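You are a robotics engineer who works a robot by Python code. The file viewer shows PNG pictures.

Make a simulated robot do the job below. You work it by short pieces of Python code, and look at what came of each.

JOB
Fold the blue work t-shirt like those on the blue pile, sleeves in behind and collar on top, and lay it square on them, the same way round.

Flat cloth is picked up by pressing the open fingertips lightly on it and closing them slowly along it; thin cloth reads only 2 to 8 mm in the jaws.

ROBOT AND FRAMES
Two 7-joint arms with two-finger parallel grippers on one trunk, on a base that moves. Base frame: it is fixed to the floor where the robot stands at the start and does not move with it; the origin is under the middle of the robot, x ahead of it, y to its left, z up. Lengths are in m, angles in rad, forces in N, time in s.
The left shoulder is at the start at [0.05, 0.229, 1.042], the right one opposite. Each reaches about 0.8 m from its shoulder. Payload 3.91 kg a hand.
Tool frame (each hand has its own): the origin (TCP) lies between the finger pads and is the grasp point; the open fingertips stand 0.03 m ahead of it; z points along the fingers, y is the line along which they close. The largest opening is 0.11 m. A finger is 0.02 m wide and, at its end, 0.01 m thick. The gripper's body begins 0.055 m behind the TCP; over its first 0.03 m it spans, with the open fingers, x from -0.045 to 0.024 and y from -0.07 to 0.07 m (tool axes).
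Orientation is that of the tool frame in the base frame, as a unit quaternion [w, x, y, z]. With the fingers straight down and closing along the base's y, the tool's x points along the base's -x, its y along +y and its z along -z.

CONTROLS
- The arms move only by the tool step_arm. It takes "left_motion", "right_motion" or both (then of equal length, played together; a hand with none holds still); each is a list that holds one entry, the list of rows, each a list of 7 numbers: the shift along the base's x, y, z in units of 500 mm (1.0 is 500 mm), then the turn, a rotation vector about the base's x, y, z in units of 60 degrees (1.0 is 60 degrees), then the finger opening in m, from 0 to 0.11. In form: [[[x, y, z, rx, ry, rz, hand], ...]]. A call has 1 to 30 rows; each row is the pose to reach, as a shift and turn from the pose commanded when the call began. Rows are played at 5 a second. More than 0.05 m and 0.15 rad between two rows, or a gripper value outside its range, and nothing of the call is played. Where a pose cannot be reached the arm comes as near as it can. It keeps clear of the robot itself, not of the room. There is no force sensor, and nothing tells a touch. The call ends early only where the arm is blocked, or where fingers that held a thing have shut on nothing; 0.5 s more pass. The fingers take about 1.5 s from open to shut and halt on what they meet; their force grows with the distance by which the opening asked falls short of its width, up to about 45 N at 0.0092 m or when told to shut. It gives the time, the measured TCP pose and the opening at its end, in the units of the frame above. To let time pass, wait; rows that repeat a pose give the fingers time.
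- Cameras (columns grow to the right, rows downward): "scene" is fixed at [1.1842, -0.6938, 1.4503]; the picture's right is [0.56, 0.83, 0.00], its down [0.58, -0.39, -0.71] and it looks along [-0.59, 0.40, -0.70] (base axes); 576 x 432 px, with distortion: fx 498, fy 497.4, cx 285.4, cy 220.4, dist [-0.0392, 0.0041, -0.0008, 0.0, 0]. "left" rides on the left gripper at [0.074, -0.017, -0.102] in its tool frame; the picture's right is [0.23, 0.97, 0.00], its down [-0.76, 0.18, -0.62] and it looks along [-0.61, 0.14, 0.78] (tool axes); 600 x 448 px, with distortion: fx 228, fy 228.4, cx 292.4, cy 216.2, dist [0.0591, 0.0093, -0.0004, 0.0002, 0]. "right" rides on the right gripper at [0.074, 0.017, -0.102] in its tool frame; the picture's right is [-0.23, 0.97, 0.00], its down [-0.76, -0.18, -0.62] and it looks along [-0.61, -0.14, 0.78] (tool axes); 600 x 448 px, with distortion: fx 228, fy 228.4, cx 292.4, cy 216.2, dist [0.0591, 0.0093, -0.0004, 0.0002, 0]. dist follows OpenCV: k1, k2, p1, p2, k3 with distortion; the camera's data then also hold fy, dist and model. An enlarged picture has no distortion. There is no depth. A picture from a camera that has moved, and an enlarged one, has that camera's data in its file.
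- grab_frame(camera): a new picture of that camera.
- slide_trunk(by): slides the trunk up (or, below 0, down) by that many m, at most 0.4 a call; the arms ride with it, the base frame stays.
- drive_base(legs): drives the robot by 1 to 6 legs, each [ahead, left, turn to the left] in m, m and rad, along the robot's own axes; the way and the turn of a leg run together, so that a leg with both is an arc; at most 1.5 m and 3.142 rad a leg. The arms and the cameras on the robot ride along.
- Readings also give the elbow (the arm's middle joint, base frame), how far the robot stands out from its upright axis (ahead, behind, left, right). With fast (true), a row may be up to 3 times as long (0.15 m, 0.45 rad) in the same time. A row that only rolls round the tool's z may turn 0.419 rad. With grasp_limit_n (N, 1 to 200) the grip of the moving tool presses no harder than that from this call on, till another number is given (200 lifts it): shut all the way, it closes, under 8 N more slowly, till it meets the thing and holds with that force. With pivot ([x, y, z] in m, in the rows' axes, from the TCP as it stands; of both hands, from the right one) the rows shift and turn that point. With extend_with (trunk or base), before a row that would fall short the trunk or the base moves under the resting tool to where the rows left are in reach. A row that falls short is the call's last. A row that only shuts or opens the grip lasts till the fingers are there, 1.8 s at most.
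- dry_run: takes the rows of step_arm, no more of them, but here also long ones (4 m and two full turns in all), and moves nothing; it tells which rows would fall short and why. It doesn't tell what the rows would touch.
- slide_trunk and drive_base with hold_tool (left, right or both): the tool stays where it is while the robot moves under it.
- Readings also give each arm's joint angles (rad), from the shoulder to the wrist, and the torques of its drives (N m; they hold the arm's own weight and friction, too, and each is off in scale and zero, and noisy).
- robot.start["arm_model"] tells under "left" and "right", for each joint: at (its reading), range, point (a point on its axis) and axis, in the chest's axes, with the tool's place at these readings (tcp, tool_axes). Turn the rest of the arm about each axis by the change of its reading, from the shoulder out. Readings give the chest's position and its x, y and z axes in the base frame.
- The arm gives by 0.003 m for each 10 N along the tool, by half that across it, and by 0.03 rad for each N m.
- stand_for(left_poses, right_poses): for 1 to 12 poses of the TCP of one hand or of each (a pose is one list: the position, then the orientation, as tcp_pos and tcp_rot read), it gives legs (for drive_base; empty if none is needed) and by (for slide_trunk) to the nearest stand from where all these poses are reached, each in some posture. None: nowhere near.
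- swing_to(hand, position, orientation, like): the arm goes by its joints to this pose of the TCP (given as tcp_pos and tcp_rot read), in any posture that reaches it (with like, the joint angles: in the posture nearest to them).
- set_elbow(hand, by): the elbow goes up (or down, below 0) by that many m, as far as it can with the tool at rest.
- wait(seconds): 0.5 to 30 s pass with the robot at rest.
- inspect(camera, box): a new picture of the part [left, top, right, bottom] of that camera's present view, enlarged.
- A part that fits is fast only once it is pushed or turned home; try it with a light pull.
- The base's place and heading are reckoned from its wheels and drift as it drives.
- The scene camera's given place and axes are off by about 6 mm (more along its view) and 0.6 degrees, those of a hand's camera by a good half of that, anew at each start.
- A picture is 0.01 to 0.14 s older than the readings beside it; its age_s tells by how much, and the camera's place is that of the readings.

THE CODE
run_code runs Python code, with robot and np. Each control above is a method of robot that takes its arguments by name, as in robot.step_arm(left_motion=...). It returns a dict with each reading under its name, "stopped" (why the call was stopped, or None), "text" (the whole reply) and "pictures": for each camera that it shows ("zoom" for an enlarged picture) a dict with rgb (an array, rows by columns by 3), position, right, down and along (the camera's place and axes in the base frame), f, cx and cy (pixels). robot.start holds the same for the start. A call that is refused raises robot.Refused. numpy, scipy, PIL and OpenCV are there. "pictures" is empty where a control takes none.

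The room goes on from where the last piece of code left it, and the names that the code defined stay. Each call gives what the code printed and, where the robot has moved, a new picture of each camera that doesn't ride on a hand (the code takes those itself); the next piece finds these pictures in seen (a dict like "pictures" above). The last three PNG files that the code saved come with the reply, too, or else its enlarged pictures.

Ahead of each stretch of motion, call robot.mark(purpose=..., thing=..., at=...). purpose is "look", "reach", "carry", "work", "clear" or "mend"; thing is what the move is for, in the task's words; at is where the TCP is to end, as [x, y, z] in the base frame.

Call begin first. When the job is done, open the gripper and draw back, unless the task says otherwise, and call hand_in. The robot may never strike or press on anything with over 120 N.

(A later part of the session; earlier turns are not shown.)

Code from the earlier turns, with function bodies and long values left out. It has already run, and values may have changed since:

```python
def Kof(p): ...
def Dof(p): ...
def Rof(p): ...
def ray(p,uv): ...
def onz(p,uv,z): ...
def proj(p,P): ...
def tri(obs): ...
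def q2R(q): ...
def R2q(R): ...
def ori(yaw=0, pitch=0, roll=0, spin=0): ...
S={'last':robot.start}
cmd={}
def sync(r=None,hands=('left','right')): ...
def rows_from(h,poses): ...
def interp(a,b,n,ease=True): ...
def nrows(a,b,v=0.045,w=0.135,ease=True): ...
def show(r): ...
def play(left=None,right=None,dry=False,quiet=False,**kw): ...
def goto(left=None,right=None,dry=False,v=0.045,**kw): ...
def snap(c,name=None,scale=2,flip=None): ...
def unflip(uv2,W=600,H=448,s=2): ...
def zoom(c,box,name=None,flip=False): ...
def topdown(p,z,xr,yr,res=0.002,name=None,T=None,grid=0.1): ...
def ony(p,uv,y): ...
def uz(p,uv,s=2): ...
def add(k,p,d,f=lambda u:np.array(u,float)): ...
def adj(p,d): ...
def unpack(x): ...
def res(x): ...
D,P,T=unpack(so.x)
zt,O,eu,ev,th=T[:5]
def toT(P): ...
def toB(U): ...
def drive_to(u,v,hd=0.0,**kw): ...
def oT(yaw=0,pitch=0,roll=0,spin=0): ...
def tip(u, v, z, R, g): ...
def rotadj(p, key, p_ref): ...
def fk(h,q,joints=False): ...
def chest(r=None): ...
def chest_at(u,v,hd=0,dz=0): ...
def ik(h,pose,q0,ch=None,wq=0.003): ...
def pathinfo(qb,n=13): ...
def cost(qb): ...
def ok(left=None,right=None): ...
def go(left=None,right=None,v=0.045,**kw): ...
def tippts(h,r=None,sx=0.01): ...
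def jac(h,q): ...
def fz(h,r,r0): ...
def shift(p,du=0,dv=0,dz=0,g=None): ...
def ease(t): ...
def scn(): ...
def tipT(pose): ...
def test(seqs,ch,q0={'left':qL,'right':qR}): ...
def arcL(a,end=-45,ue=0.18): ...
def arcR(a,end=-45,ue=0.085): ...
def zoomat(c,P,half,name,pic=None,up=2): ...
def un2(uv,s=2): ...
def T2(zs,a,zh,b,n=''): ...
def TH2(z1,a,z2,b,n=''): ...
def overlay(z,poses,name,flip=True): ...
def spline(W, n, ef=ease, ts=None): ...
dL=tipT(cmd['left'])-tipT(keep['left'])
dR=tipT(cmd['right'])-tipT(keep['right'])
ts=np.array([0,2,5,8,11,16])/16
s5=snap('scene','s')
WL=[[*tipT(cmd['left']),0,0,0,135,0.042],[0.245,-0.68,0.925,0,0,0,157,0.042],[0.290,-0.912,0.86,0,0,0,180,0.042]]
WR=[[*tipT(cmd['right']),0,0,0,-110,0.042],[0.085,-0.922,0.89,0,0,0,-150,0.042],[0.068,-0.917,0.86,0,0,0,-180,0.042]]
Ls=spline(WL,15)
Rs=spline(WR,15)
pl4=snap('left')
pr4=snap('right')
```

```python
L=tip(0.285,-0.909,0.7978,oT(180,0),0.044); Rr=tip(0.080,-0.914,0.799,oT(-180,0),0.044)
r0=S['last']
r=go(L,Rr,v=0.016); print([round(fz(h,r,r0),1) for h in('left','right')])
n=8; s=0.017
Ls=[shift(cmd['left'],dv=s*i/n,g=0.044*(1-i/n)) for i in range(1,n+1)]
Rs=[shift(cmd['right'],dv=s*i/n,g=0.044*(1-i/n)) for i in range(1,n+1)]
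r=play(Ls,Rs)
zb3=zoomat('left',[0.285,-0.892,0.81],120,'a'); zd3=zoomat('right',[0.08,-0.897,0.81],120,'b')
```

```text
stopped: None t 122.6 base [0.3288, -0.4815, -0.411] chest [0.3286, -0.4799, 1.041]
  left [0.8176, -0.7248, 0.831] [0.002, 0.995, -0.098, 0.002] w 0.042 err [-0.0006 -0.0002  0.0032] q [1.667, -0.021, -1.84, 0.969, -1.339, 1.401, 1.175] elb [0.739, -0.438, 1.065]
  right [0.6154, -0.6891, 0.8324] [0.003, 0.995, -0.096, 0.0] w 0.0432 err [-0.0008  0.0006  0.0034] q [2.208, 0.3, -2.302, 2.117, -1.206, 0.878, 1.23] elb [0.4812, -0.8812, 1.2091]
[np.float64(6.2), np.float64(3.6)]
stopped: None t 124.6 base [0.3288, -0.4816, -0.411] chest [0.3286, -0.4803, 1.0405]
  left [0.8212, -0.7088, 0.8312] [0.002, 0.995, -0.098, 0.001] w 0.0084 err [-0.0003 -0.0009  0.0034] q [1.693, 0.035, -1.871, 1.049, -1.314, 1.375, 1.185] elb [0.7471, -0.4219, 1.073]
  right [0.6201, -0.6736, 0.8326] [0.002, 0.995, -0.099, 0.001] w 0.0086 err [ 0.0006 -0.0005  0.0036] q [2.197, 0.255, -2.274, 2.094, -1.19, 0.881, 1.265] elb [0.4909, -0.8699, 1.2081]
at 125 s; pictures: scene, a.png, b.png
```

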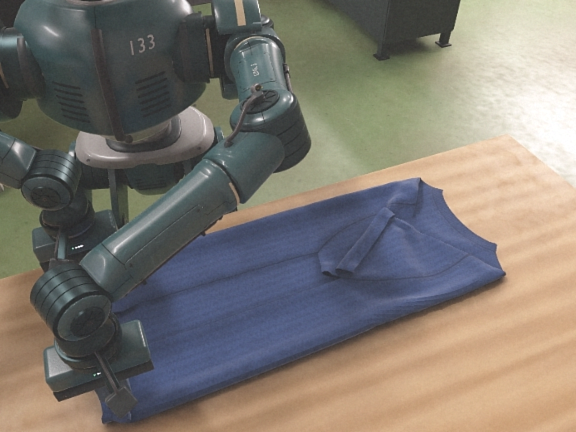

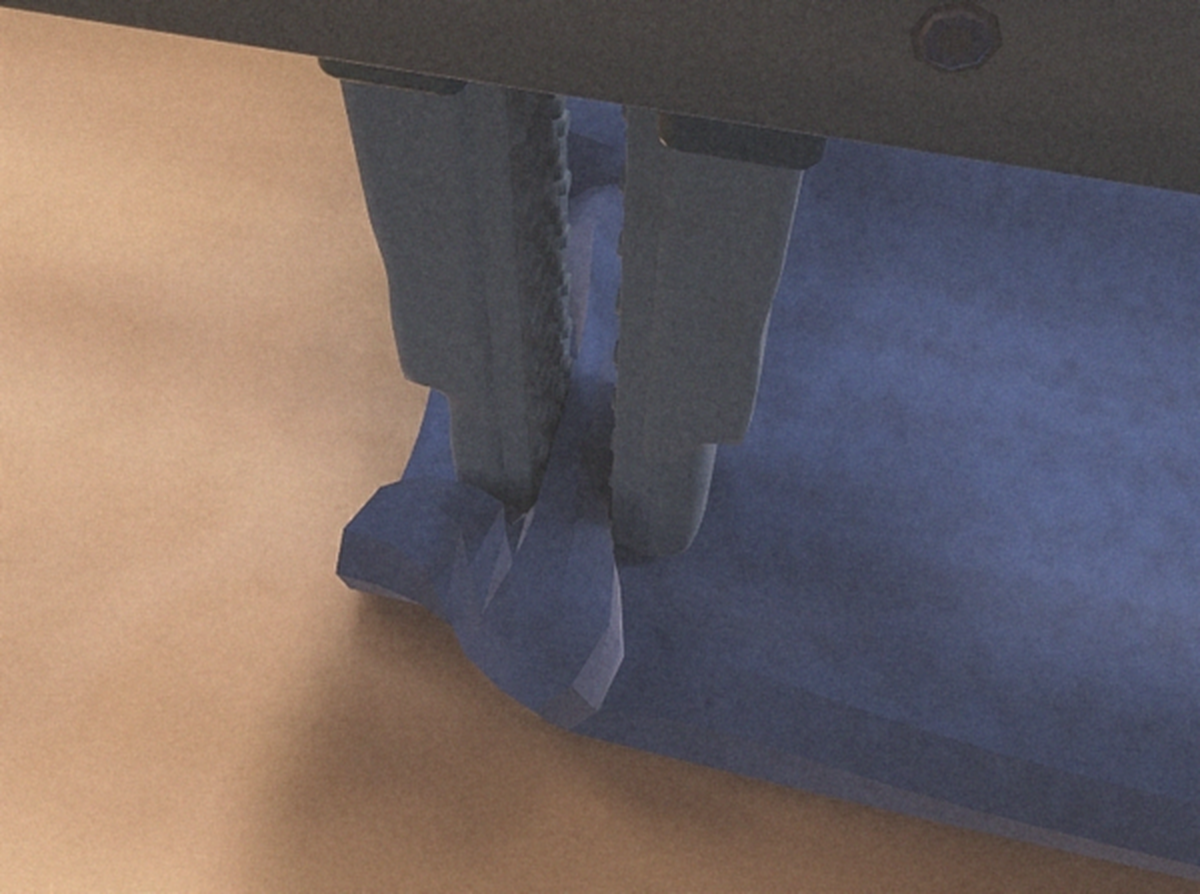

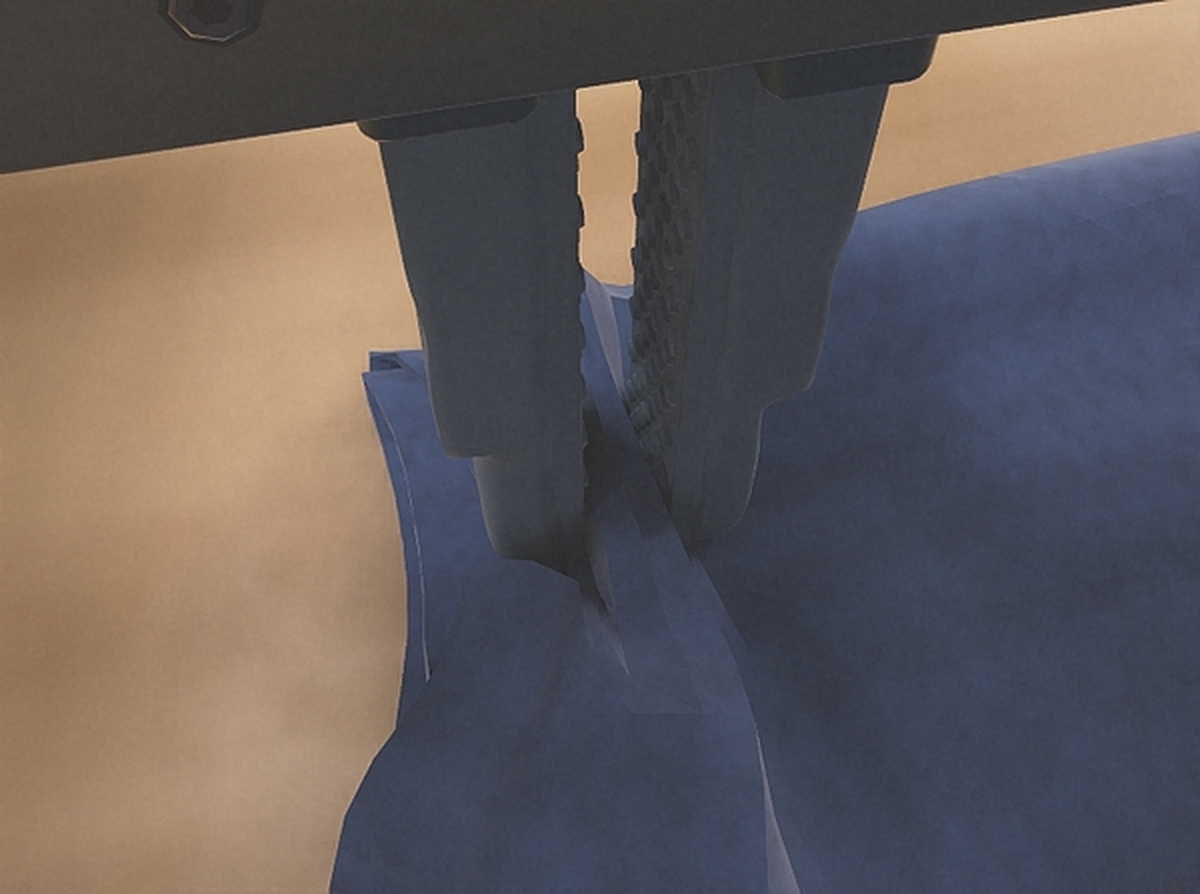

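```python
qL=np.array(r['left_joint angles']); qR=np.array(r['right_joint angles'])
x,y,h=r['robot x, y, heading']; ub,vb,_=toT([x,y,0]); hd=np.degrees(h-th); print(ub,vb,hd)
for v1,ride in[(-0.79,0.38),(-0.80,0.41)]:
    print(v1,ride)
    test({'left':[('lift',tip(0.285,v1,0.955,oT(0,0,0,180),0))],'right':[('lift',tip(0.08,v1-0.005,0.955,oT(0,0,0,-180),0))]},chest_at(ub,vb,hd,0),{'left':qL,'right':qR})
    test({'left':[('end',tip(0.285,-0.345,0.825,oT(0,0,-28,180),0)),('pinch',tip(0.285,-0.305,0.805,oT(180),0)),('hang',tip(0.285,-0.55,1.16,oT(180),0)),('rot',tip(0.2,-0.35,1.22,oT(258),0))],
      'right':[('end',tip(0.08,-0.35,0.825,oT(0,0,-28,-180),0)),('pinch',tip(0.08,-0.305,0.805,oT(-180),0)),('hang',tip(0.08,-0.55,1.16,oT(-180),0)),('rot',tip(0.158,-0.55,1.22,oT(-102),0))]},chest_at(ub,vb+ride,hd,0),{'left':qL,'right':qR})
```

```text
-0.2422859473359495 -0.7655827127773849 -12.359503905139334
-0.79 0.38
   left lift err 0.0000 [ 1.97  0.35 -1.77  1.31 -1.19  1.62  1.14] margin 0.39 j6
   right lift err 0.0000 [ 2.37  0.11 -1.9   1.83 -0.81  1.24  1.23] margin 0.51 j2
   left end err 0.0001 [ 1.64  0.88 -1.74  1.69 -1.25  1.05  0.93] margin 0.82 j3
   left pinch err 0.0000 [ 1.77  0.68 -1.91  1.62 -1.42  1.36  1.11] margin 0.65 j6
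   left hang err 0.0406 [ 2.19 -0.36 -1.65  0.14 -1.17  1.96  0.79] margin 0.04 j6
   left rot err 0.0001 [ 2.62  0.25 -2.08  0.99 -0.63  2.    2.26] margin 0.01 j6
   right end err 0.0010 [ 1.62 -0.39 -1.68  1.4  -1.5   1.94  1.57] margin 0.01 j2
   right pinch err 0.0000 [ 1.5  -0.2  -1.56  1.61 -1.64  1.6   1.59] margin 0.20 j2
   right hang err 0.0001 [ 2.34  0.44 -1.46  1.51 -0.85  2.    1.05] margin 0.01 j6
   right rot err 0.0006 [ 2.59  0.11 -2.04  0.88 -0.6   2.   -0.84] margin 0.01 j6
-0.8 0.41
   left lift err 0.0000 [ 1.97  0.32 -1.77  1.28 -1.19  1.62  1.15] margin 0.39 j6
   right lift err 0.0000 [ 2.37  0.14 -1.91  1.85 -0.82  1.24  1.22] margin 0.54 j2
   left end err 0.0001 [ 1.64  0.79 -1.74  1.66 -1.27  1.03  0.99] margin 0.83 j3
   left pinch err 0.0000 [ 1.77  0.59 -1.91  1.57 -1.4   1.35  1.15] margin 0.66 j6
   left hang err 0.0536 [ 2.19 -0.39 -1.64  0.14 -1.17  1.91  0.83] margin 0.01 j2
   left rot err 0.0001 [ 2.6   0.16 -2.09  0.9  -0.6   2.    2.26] margin 0.01 j6
   right end err 0.0002 [ 2.01 -0.39 -1.97  1.51 -1.12  1.56  1.49] margin 0.01 j2
   right pinch err 0.0000 [ 1.91 -0.17 -1.89  1.71 -1.26  1.17  1.54] margin 0.23 j2
   right hang err 0.0001 [ 2.38  0.51 -1.53  1.52 -0.84  2.    0.98] margin 0.01 j6
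   right rot err 0.0005 [ 2.6   0.17 -2.09  0.91 -0.61  2.   -0.89] margin 0.01 j6
at 125 s; pictures: none, as the robot has not moved
```

```python
WL=[[*tipT(cmd['left']),0,0,0,180,0],[0.285,-0.884,0.835,0,0,0,180,0],[0.285,-0.85,0.90,0,0,0,180,0],[0.285,-0.805,0.947,0,0,-4,180,0]]
WR=[[*tipT(cmd['right']),0,0,0,-180,0],[0.080,-0.889,0.835,0,0,0,-180,0],[0.079,-0.855,0.90,0,0,0,-180,0],[0.079,-0.810,0.947,0,0,-4,-180,0]]
Ls=spline(WL,9); Rs=spline(WR,9)
robot.mark(purpose='work',thing='fold the blue t-shirt in half, hem to shoulders',at=[float(x) for x in tip(0.285,-0.345,0.825,oT(0,0,-25,180),0)[0]])
assert ok(Ls,Rs)
r=play(Ls,Rs)
s5=snap('scene','s')
assert min(r['left_gripper_width'],r['right_gripper_width'])>0.003
r=drive_to(ub,vb+0.39,hd)
print(tipT(cmd['left']),tipT(cmd['right']))
s5=snap('scene','s2'); pl4=snap('left','l',flip=True); pr4=snap('right')
```

```text
stopped: None t 126.9 base [0.3288, -0.4816, -0.411] chest [0.3295, -0.4806, 1.0406]
  left [0.8381, -0.6207, 0.9771] [0.036, 0.995, -0.098, -0.003] w 0.0084 err [-0.0007 -0.0002  0.0002] q [1.939, 0.361, -1.738, 1.325, -1.201, 1.555, 1.161] elb [0.758, -0.3191, 1.1441]
  right [0.6353, -0.5851, 0.977] [0.036, 0.995, -0.096, -0.003] w 0.0086 err [-0.0005  0.0004  0.0001] q [2.388, 0.098, -1.929, 1.843, -0.822, 1.269, 1.227] elb [0.4781, -0.8078, 1.2621]
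stopped: None t 131.4 base [0.4029, -0.1015, -0.411] chest [0.4047, -0.1015, 1.0406]
  left [0.9143, -0.2397, 0.9764] [0.036, 0.995, -0.096, -0.004] w 0.0084 err [0. 0. 0.] q [1.937, 0.361, -1.74, 1.323, -1.201, 1.557, 1.161] elb [0.833, 0.0621, 1.1439]
  right [0.7111, -0.2053, 0.9766] [0.035, 0.995, -0.094, -0.003] w 0.0086 err [0. 0. 0.] q [2.388, 0.098, -1.929, 1.845, -0.822, 1.265, 1.227] elb [0.5551, -0.4281, 1.2622]
base in T [-0.243 -0.378  0.   ] -12.36
[ 0.28511992 -0.41683726  0.94647868] [ 0.079165   -0.42245641  0.94667403]
at 131 s; pictures: scene, s.png, s2.png, l.png
```

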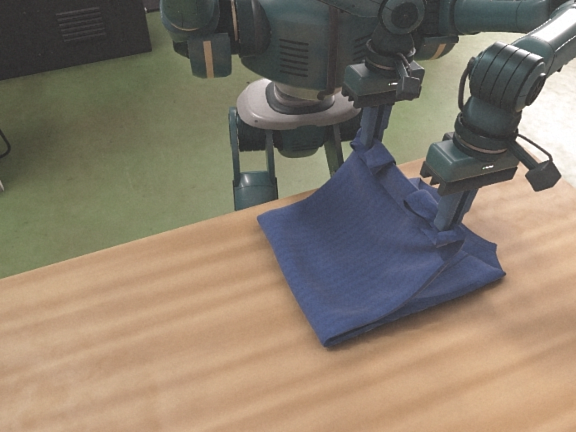

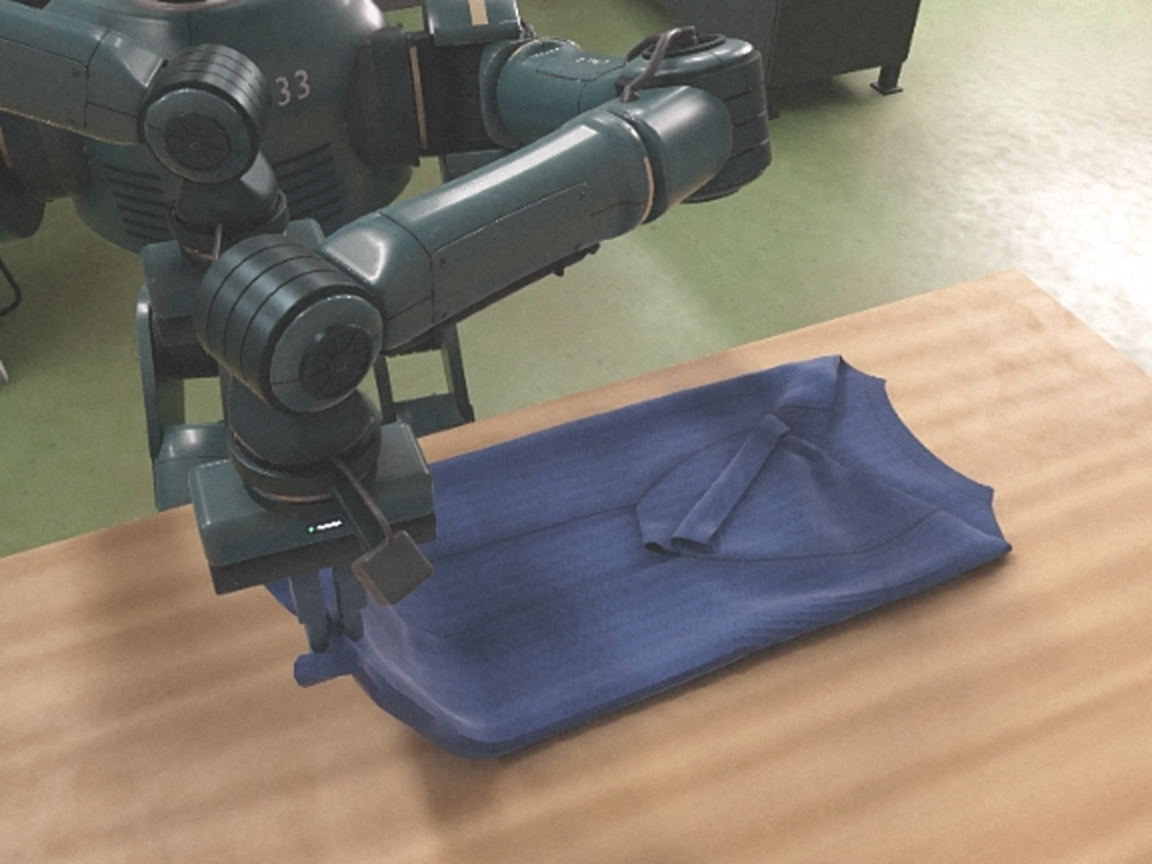

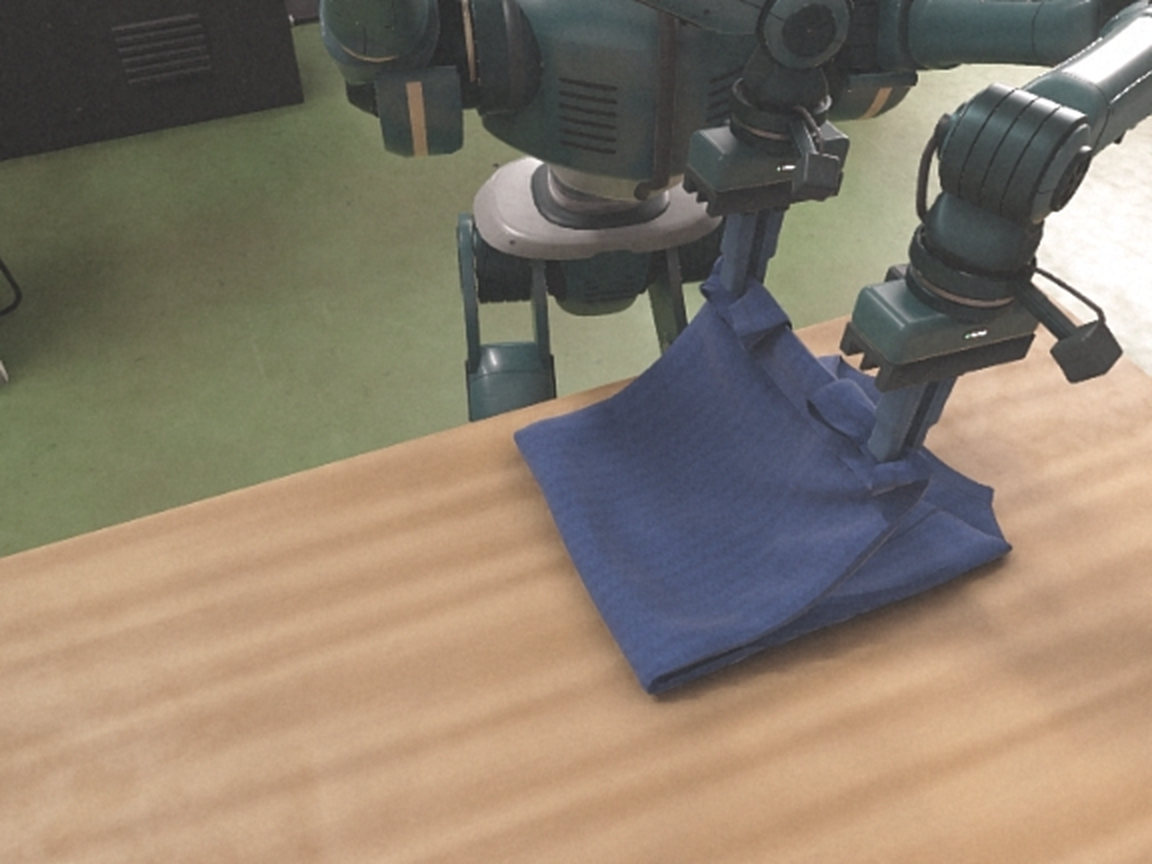

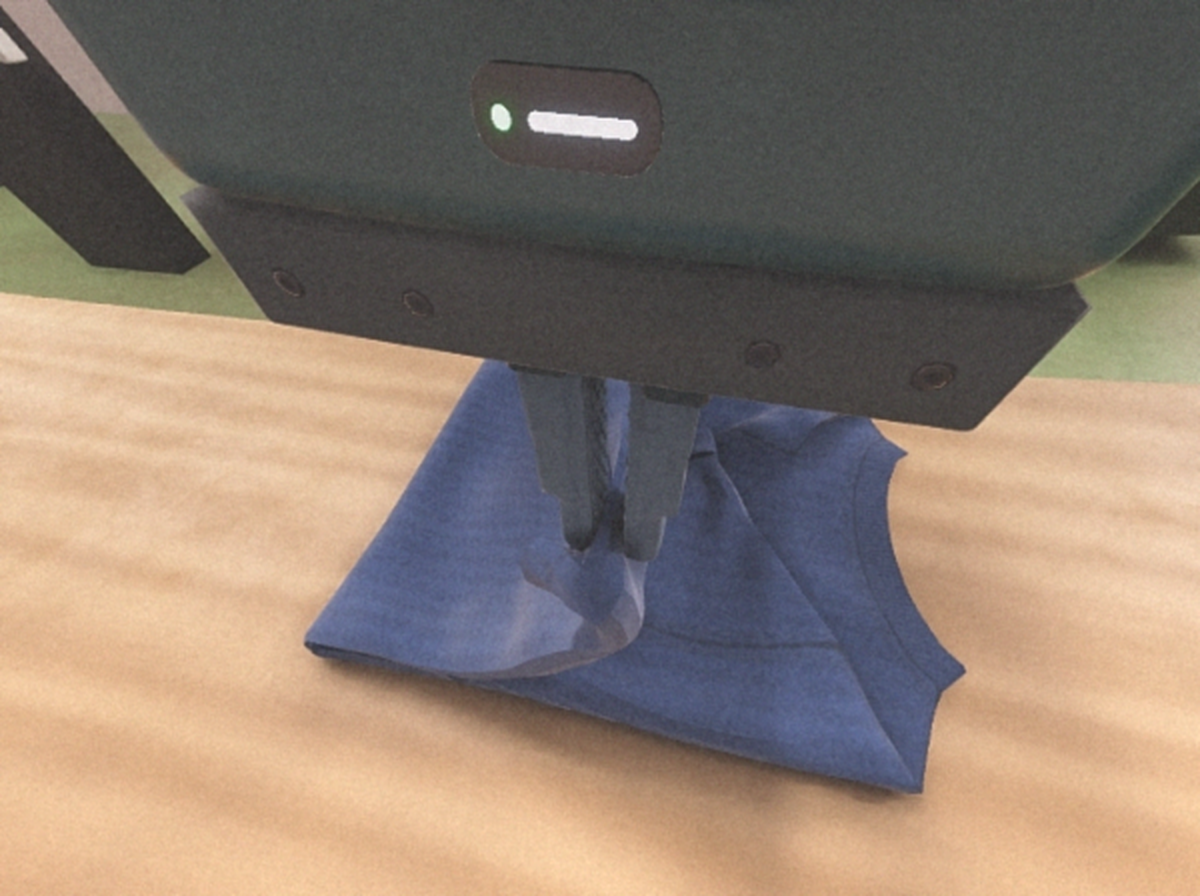

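```python
topdown(adj(s5,D['s']),0.806,(-0.05,0.45),(-0.8,-0.15),res=0.0006,name='t',T=toB,grid=0.05)
topdown(pl4,0.806,(-0.05,0.45),(-0.8,-0.15),res=0.0006,name='a',T=toB,grid=0.05)
topdown(pr4,0.806,(-0.05,0.45),(-0.8,-0.15),res=0.0006,name='b',T=toB,grid=0.05);
```

```text
at 131 s; pictures: t.png, a.png, b.png
```

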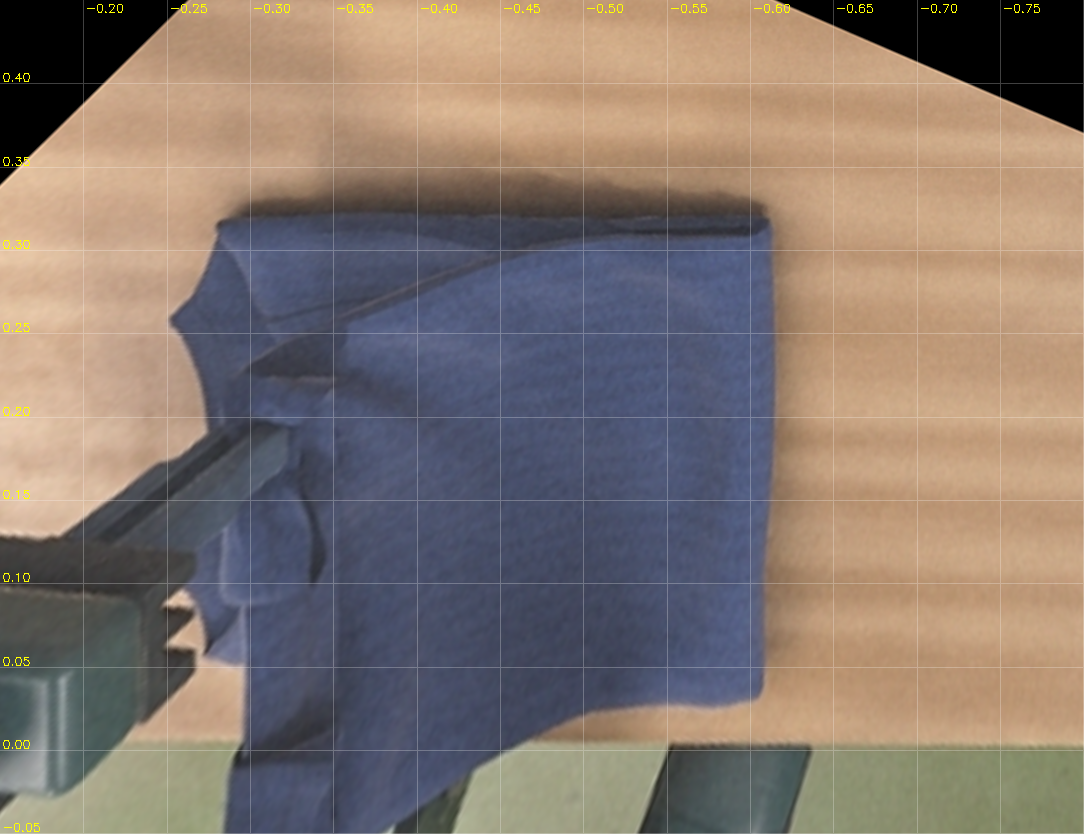

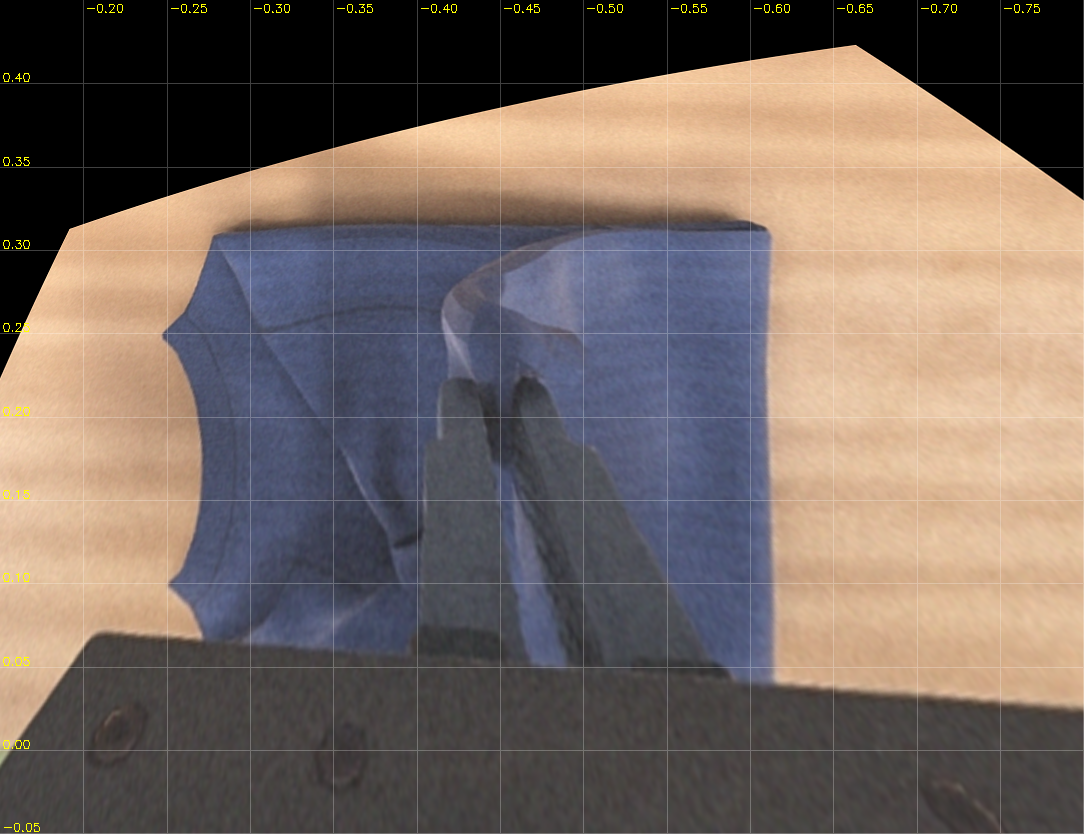

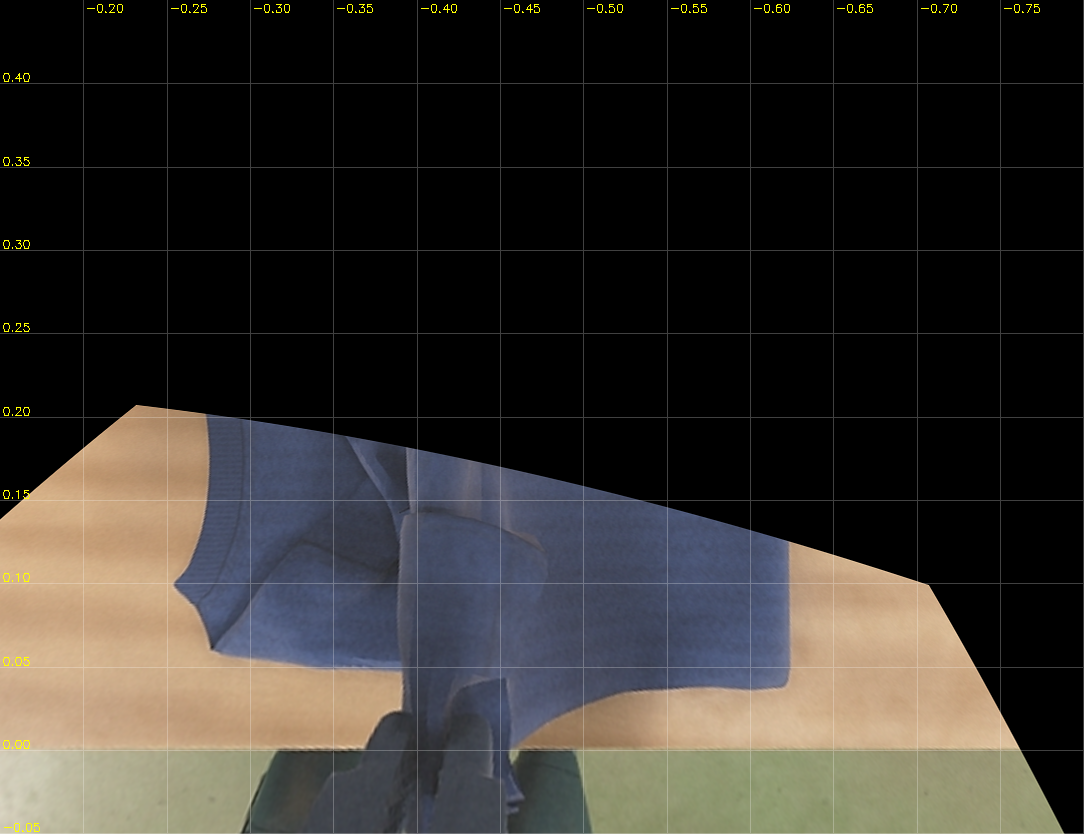

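```python
def mk(le,re):
    WL=[[*tipT(cmd['left']),0,0,-4,180,0],[0.284,-0.385,0.905,0,0,le*0.5,180,0],[0.283,-0.361,0.862,0,0,le*0.85,180,0],[0.283,-0.350,0.826,0,0,le,180,0]]
    WR=[[*tipT(cmd['right']),0,0,-4,-180,0],[0.080,-0.391,0.905,0,0,re*0.5,-180,0],[0.081,-0.367,0.862,0,0,re*0.85,-180,0],[0.082,-0.356,0.828,0,0,re,-180,0]]
    return spline(WL,9),spline(WR,9)
for le,re in[(-38,-36),(-35,-30),(-30,-24),(-25,-18)]:
    Ls,Rs=mk(le,re)
    if ok(Ls,Rs): break
else: raise RuntimeError
print(le,re)
r=play(Ls,Rs)
s5=snap('scene','s'); pl4=snap('left','l',flip=True); pr4=snap('right','r',flip=True)
```

```text
right hand would fall short: row 8, 9 (row 8: joint 2, 6 at its end (1 is at the shoulder); short by 0.007 m and 0.017 rad; no clear posture reaches the last pose from here; it does with the base 0.071 m ahead and 0.071 to the left; it does with the tool turned by [0.262, -0.052, 0.0] rad about the base axes; with extend_with the robot looks for a place from which the rows are in reach)
-35 -30
stopped: None t 134.2 base [0.4029, -0.1013, -0.411] chest [0.4044, -0.1011, 1.0406]
  left [0.9275, -0.1585, 0.8513] [0.298, 0.95, -0.093, -0.027] w 0.0079 err [-0.0006  0.0005  0.0007] q [1.566, 0.908, -1.667, 1.705, -1.218, 0.97, 0.881] elb [0.8229, 0.2199, 1.0371]
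  right [0.7293, -0.1275, 0.8542] [0.256, 0.962, -0.095, -0.024] w 0.0082 err [-0.      0.0005  0.0002] q [1.843, -0.408, -1.845, 1.422, -1.274, 1.763, 1.531] elb [0.662, -0.308, 1.11]
at 134 s; pictures: scene, s.png, l.png, r.png
```

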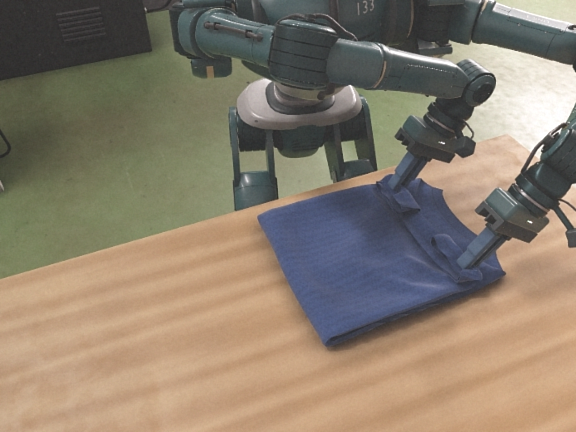

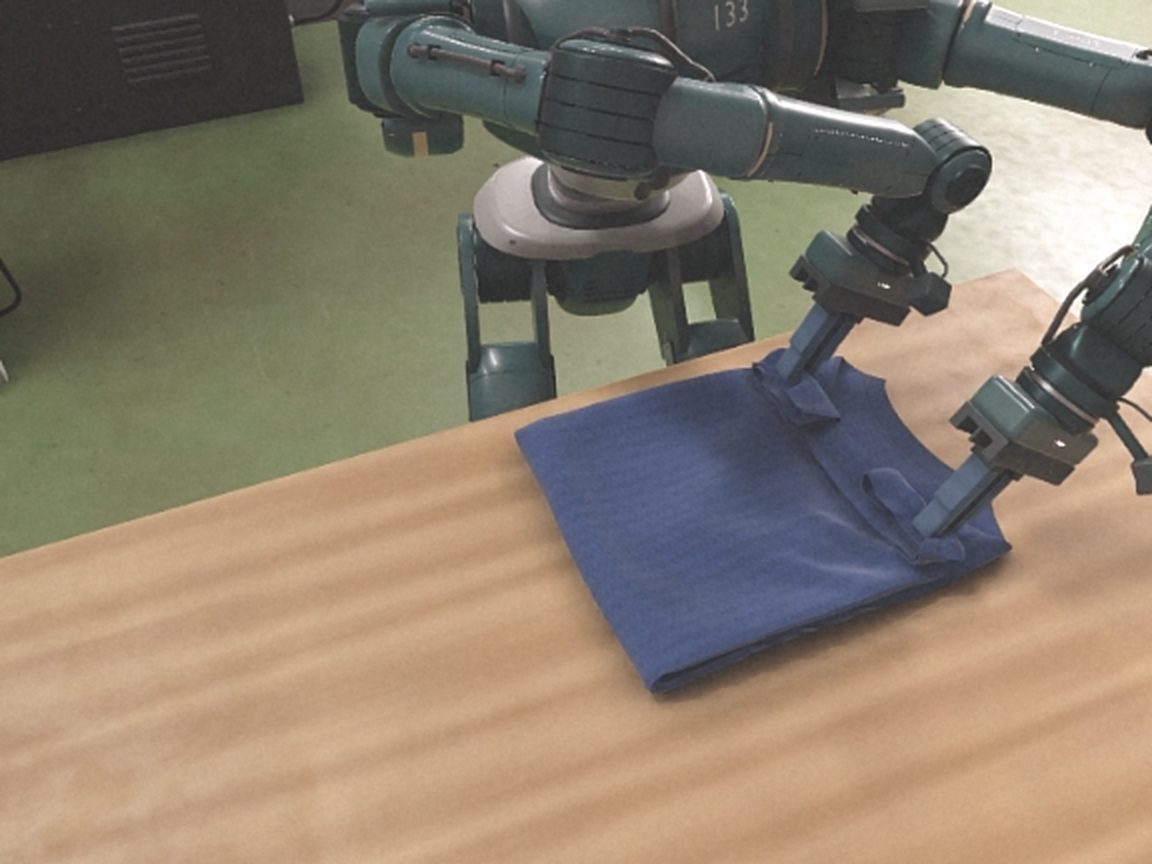

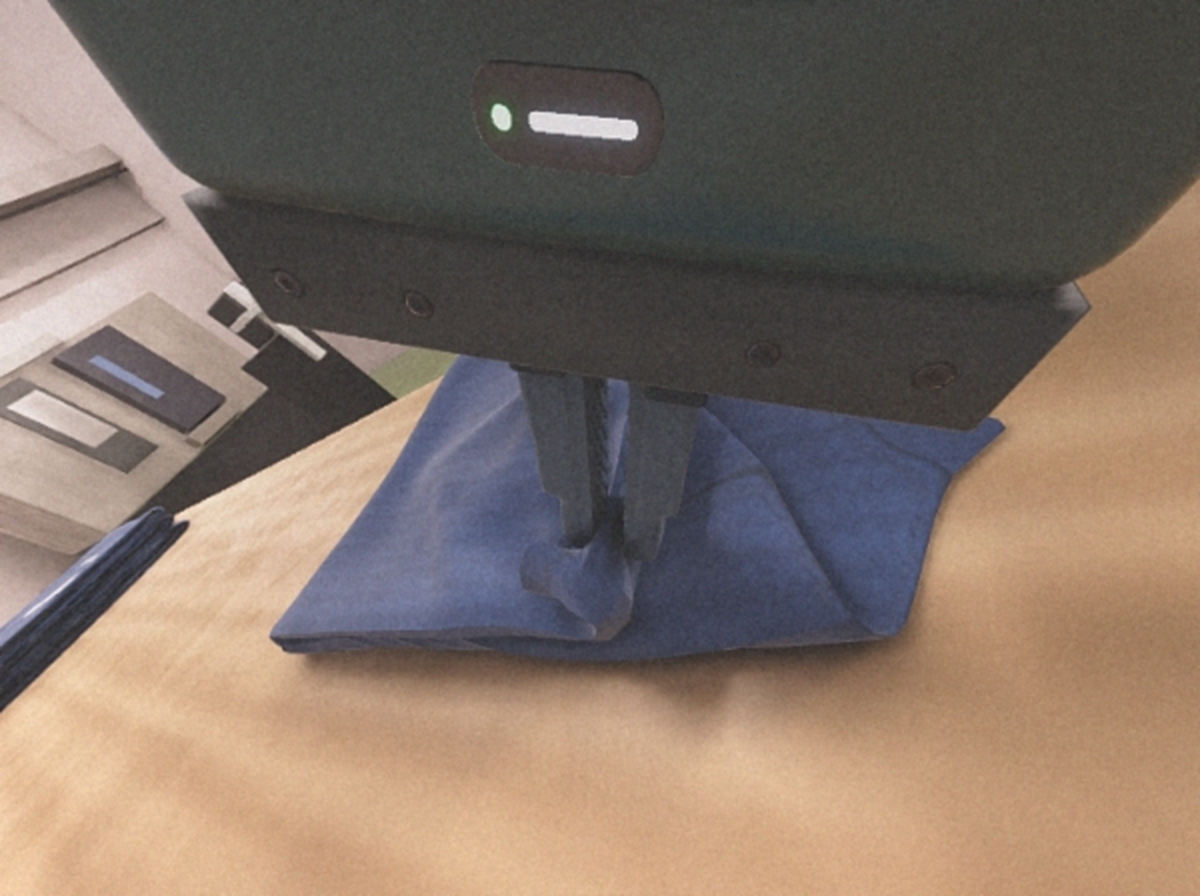

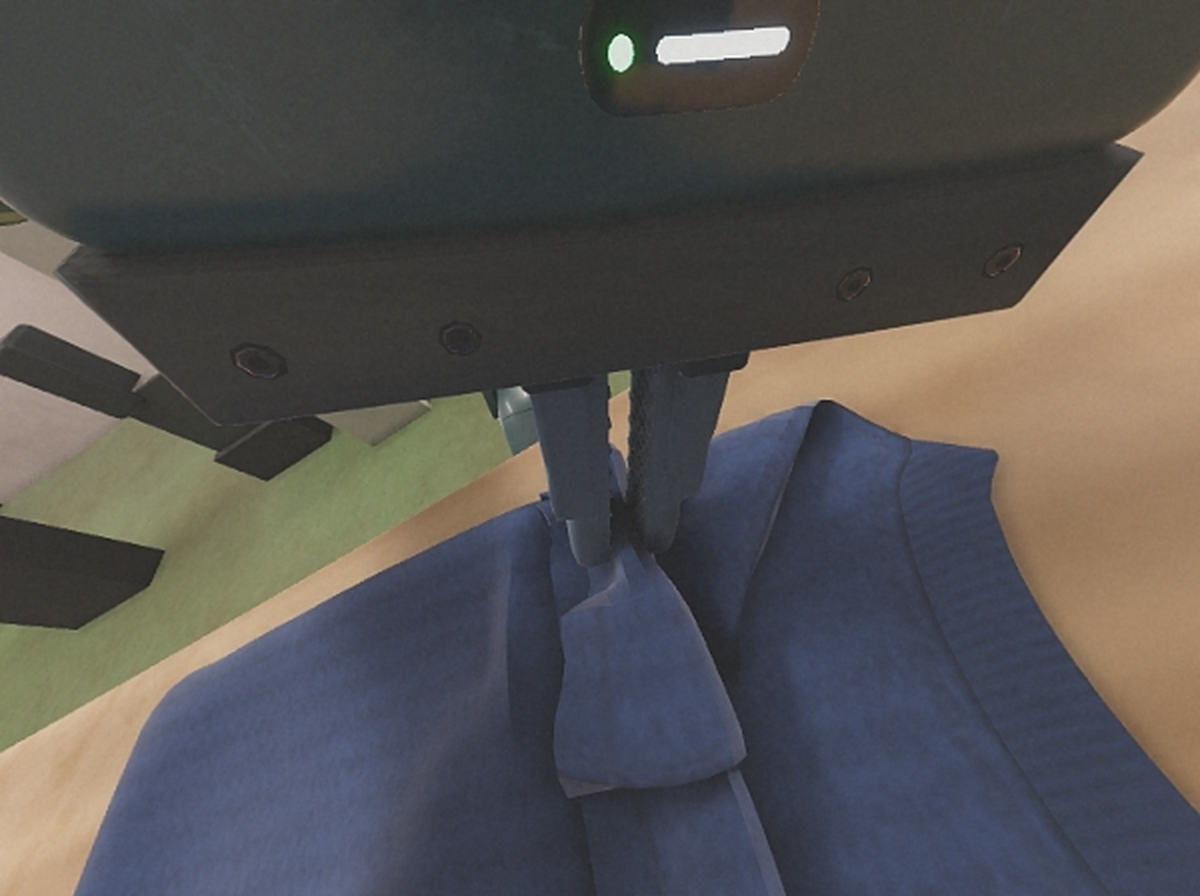

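```python
WL=[[0.283,-0.350,0.826,0,0,-35,180,0],[0.283,-0.338,0.824,0,0,-32,180,0],[0.283,-0.331,0.823,0,0,-15,180,0.028],[0.283,-0.324,0.8175,0,0,8,180,0.034],[0.283,-0.262,0.8165,0,0,14,180,0.034],[0.283,-0.262,0.845,0,0,8,180,0.045],[0.281,-0.29,0.875,0,0,0,180,0.056]]
WR=[[0.082,-0.356,0.828,0,0,-30,-180,0],[0.082,-0.344,0.826,0,0,-24,-180,0],[0.082,-0.337,0.825,0,0,-12,-180,0.028],[0.082,-0.330,0.8195,0,0,8,-180,0.034],[0.082,-0.266,0.8185,0,0,14,-180,0.034],[0.083,-0.266,0.847,0,0,8,-180,0.045],[0.087,-0.29,0.875,0,0,0,-180,0.056]]
ts=np.array([0,2,6,10,17,20,23])/23
Ls=spline(WL,23,lambda t:t,ts); Rs=spline(WR,23,lambda t:t,ts)
robot.mark(purpose='work',thing='smooth the hem of the blue t-shirt flat',at=[float(x) for x in Ls[16][0]])
assert ok(Ls,Rs)
r=play(Ls,Rs)
za=zoomat('scene',[0.18,-0.40,0.81],140,'s'); pl4=snap('left','l',flip=True); pr4=snap('right','r',flip=True)
```

```text
stopped: None t 139.6 base [0.4029, -0.1013, -0.411] chest [0.4047, -0.101, 1.04]
  left [0.9344, -0.1159, 0.9055] [0.0, 0.995, -0.098, 0.003] w 0.0559 err [-0.      0.0007  0.0005] q [1.874, 0.712, -1.82, 1.639, -1.349, 1.508, 1.103] elb [0.834, 0.1679, 1.1089]
  right [0.7444, -0.0784, 0.9055] [0.002, 0.995, -0.098, -0.001] w 0.0557 err [0.0003 0.0006 0.0005] q [1.833, -0.222, -1.607, 1.546, -1.311, 1.487, 1.539] elb [0.6589, -0.3652, 1.1162]
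at 140 s; pictures: scene, s.png, l.png, r.png
```

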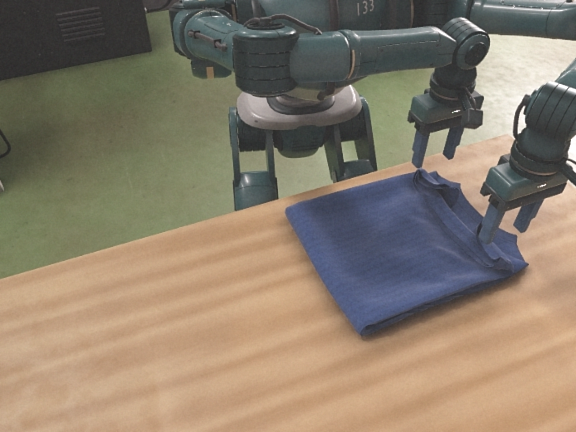

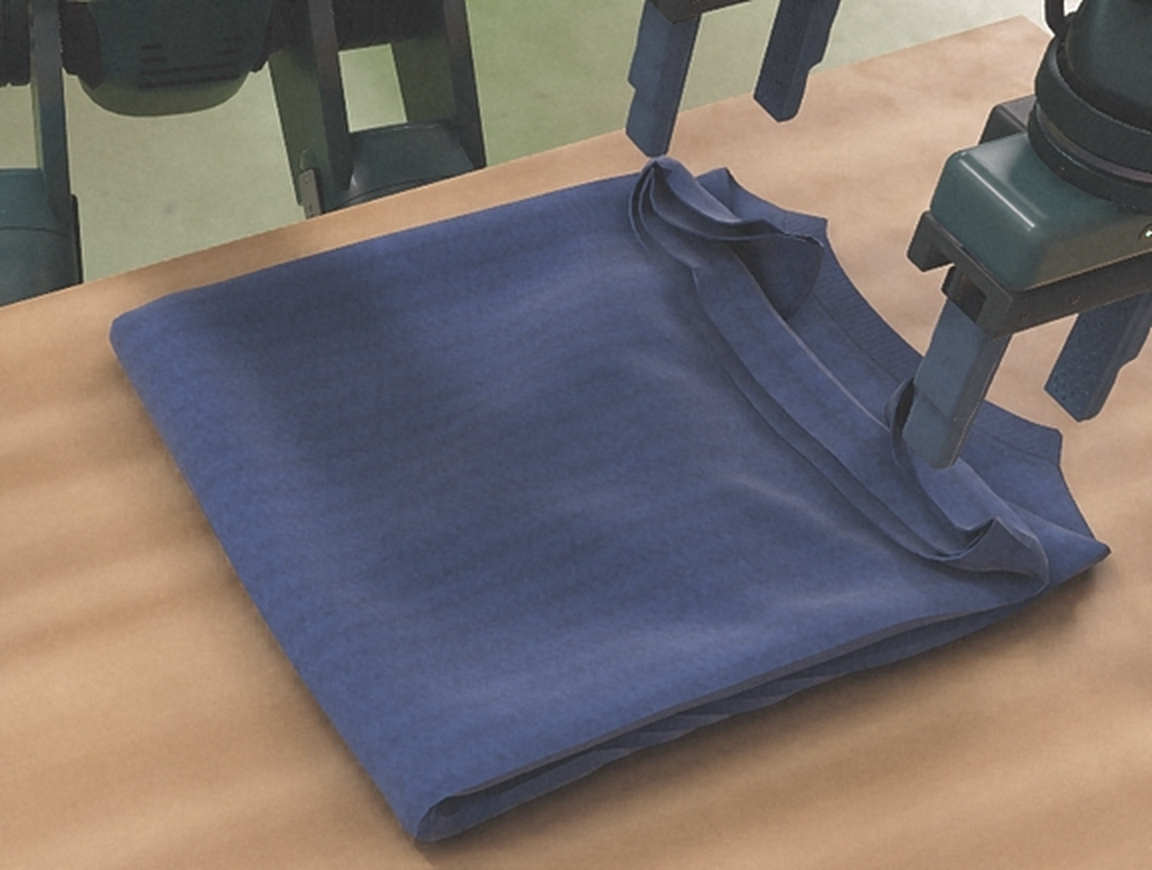

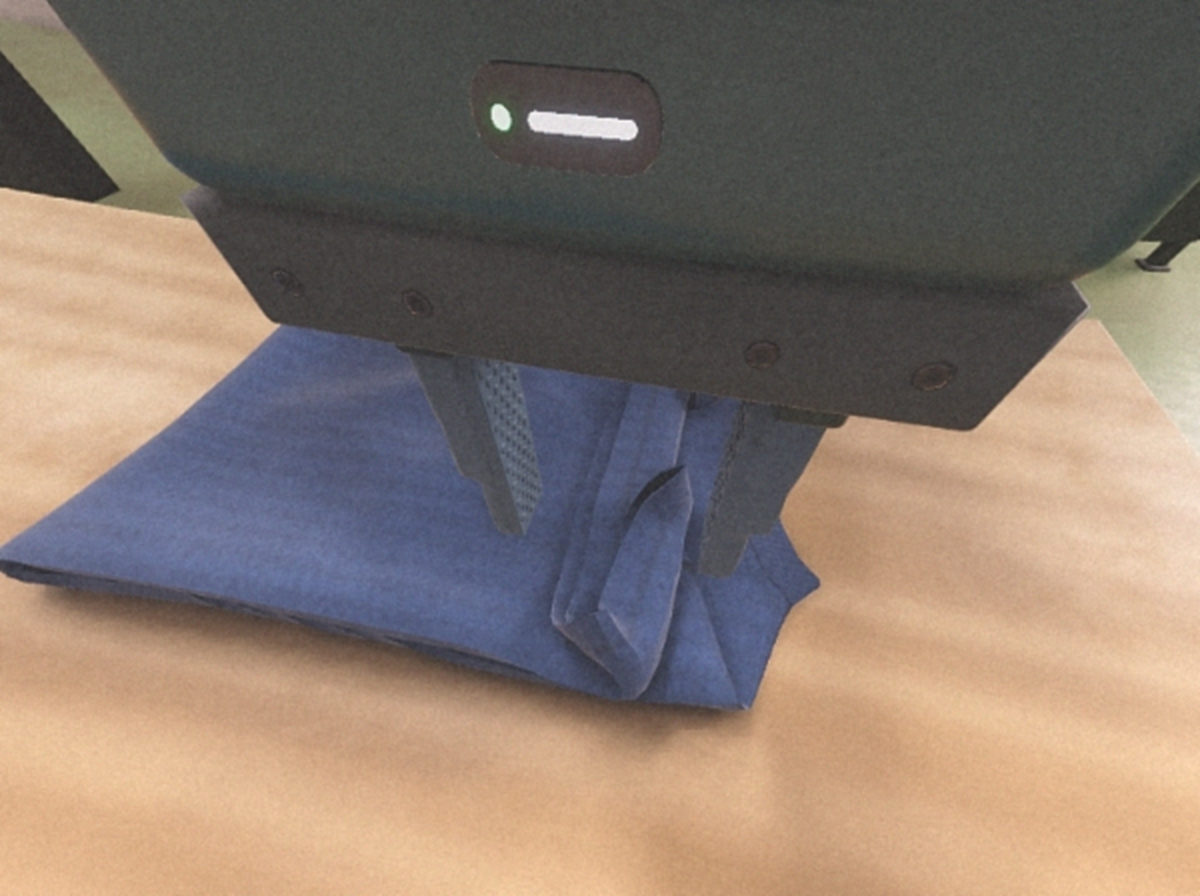

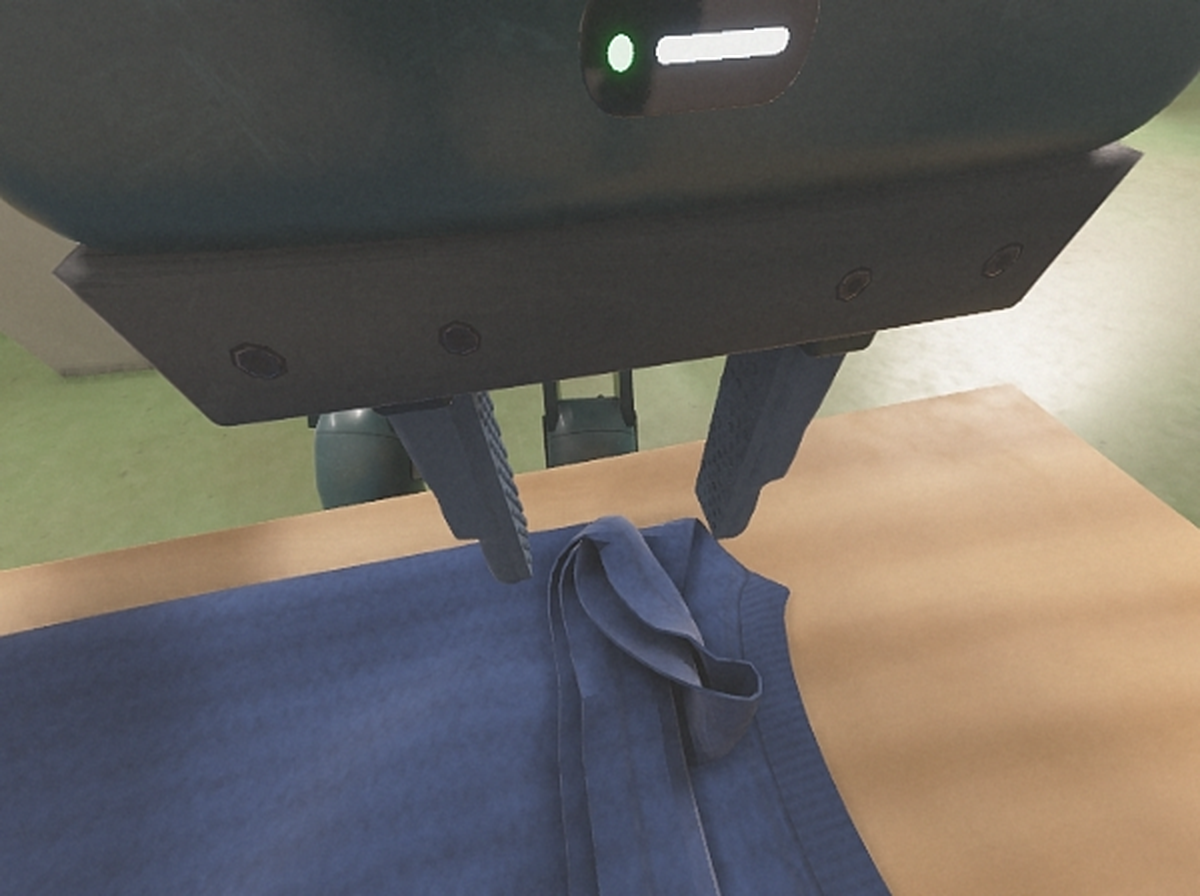

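```python
s5=snap('scene')
topdown(adj(s5,D['s']),0.815,(-0.05,0.40),(-0.65,-0.15),res=0.0005,name='t',T=toB,grid=0.05)
zb=zoomat('left',[0.26,-0.29,0.82],110,'a'); zd=zoomat('right',[0.10,-0.29,0.82],130,'b')
```

```text
at 140 s; pictures: t.png, a.png, b.png
```

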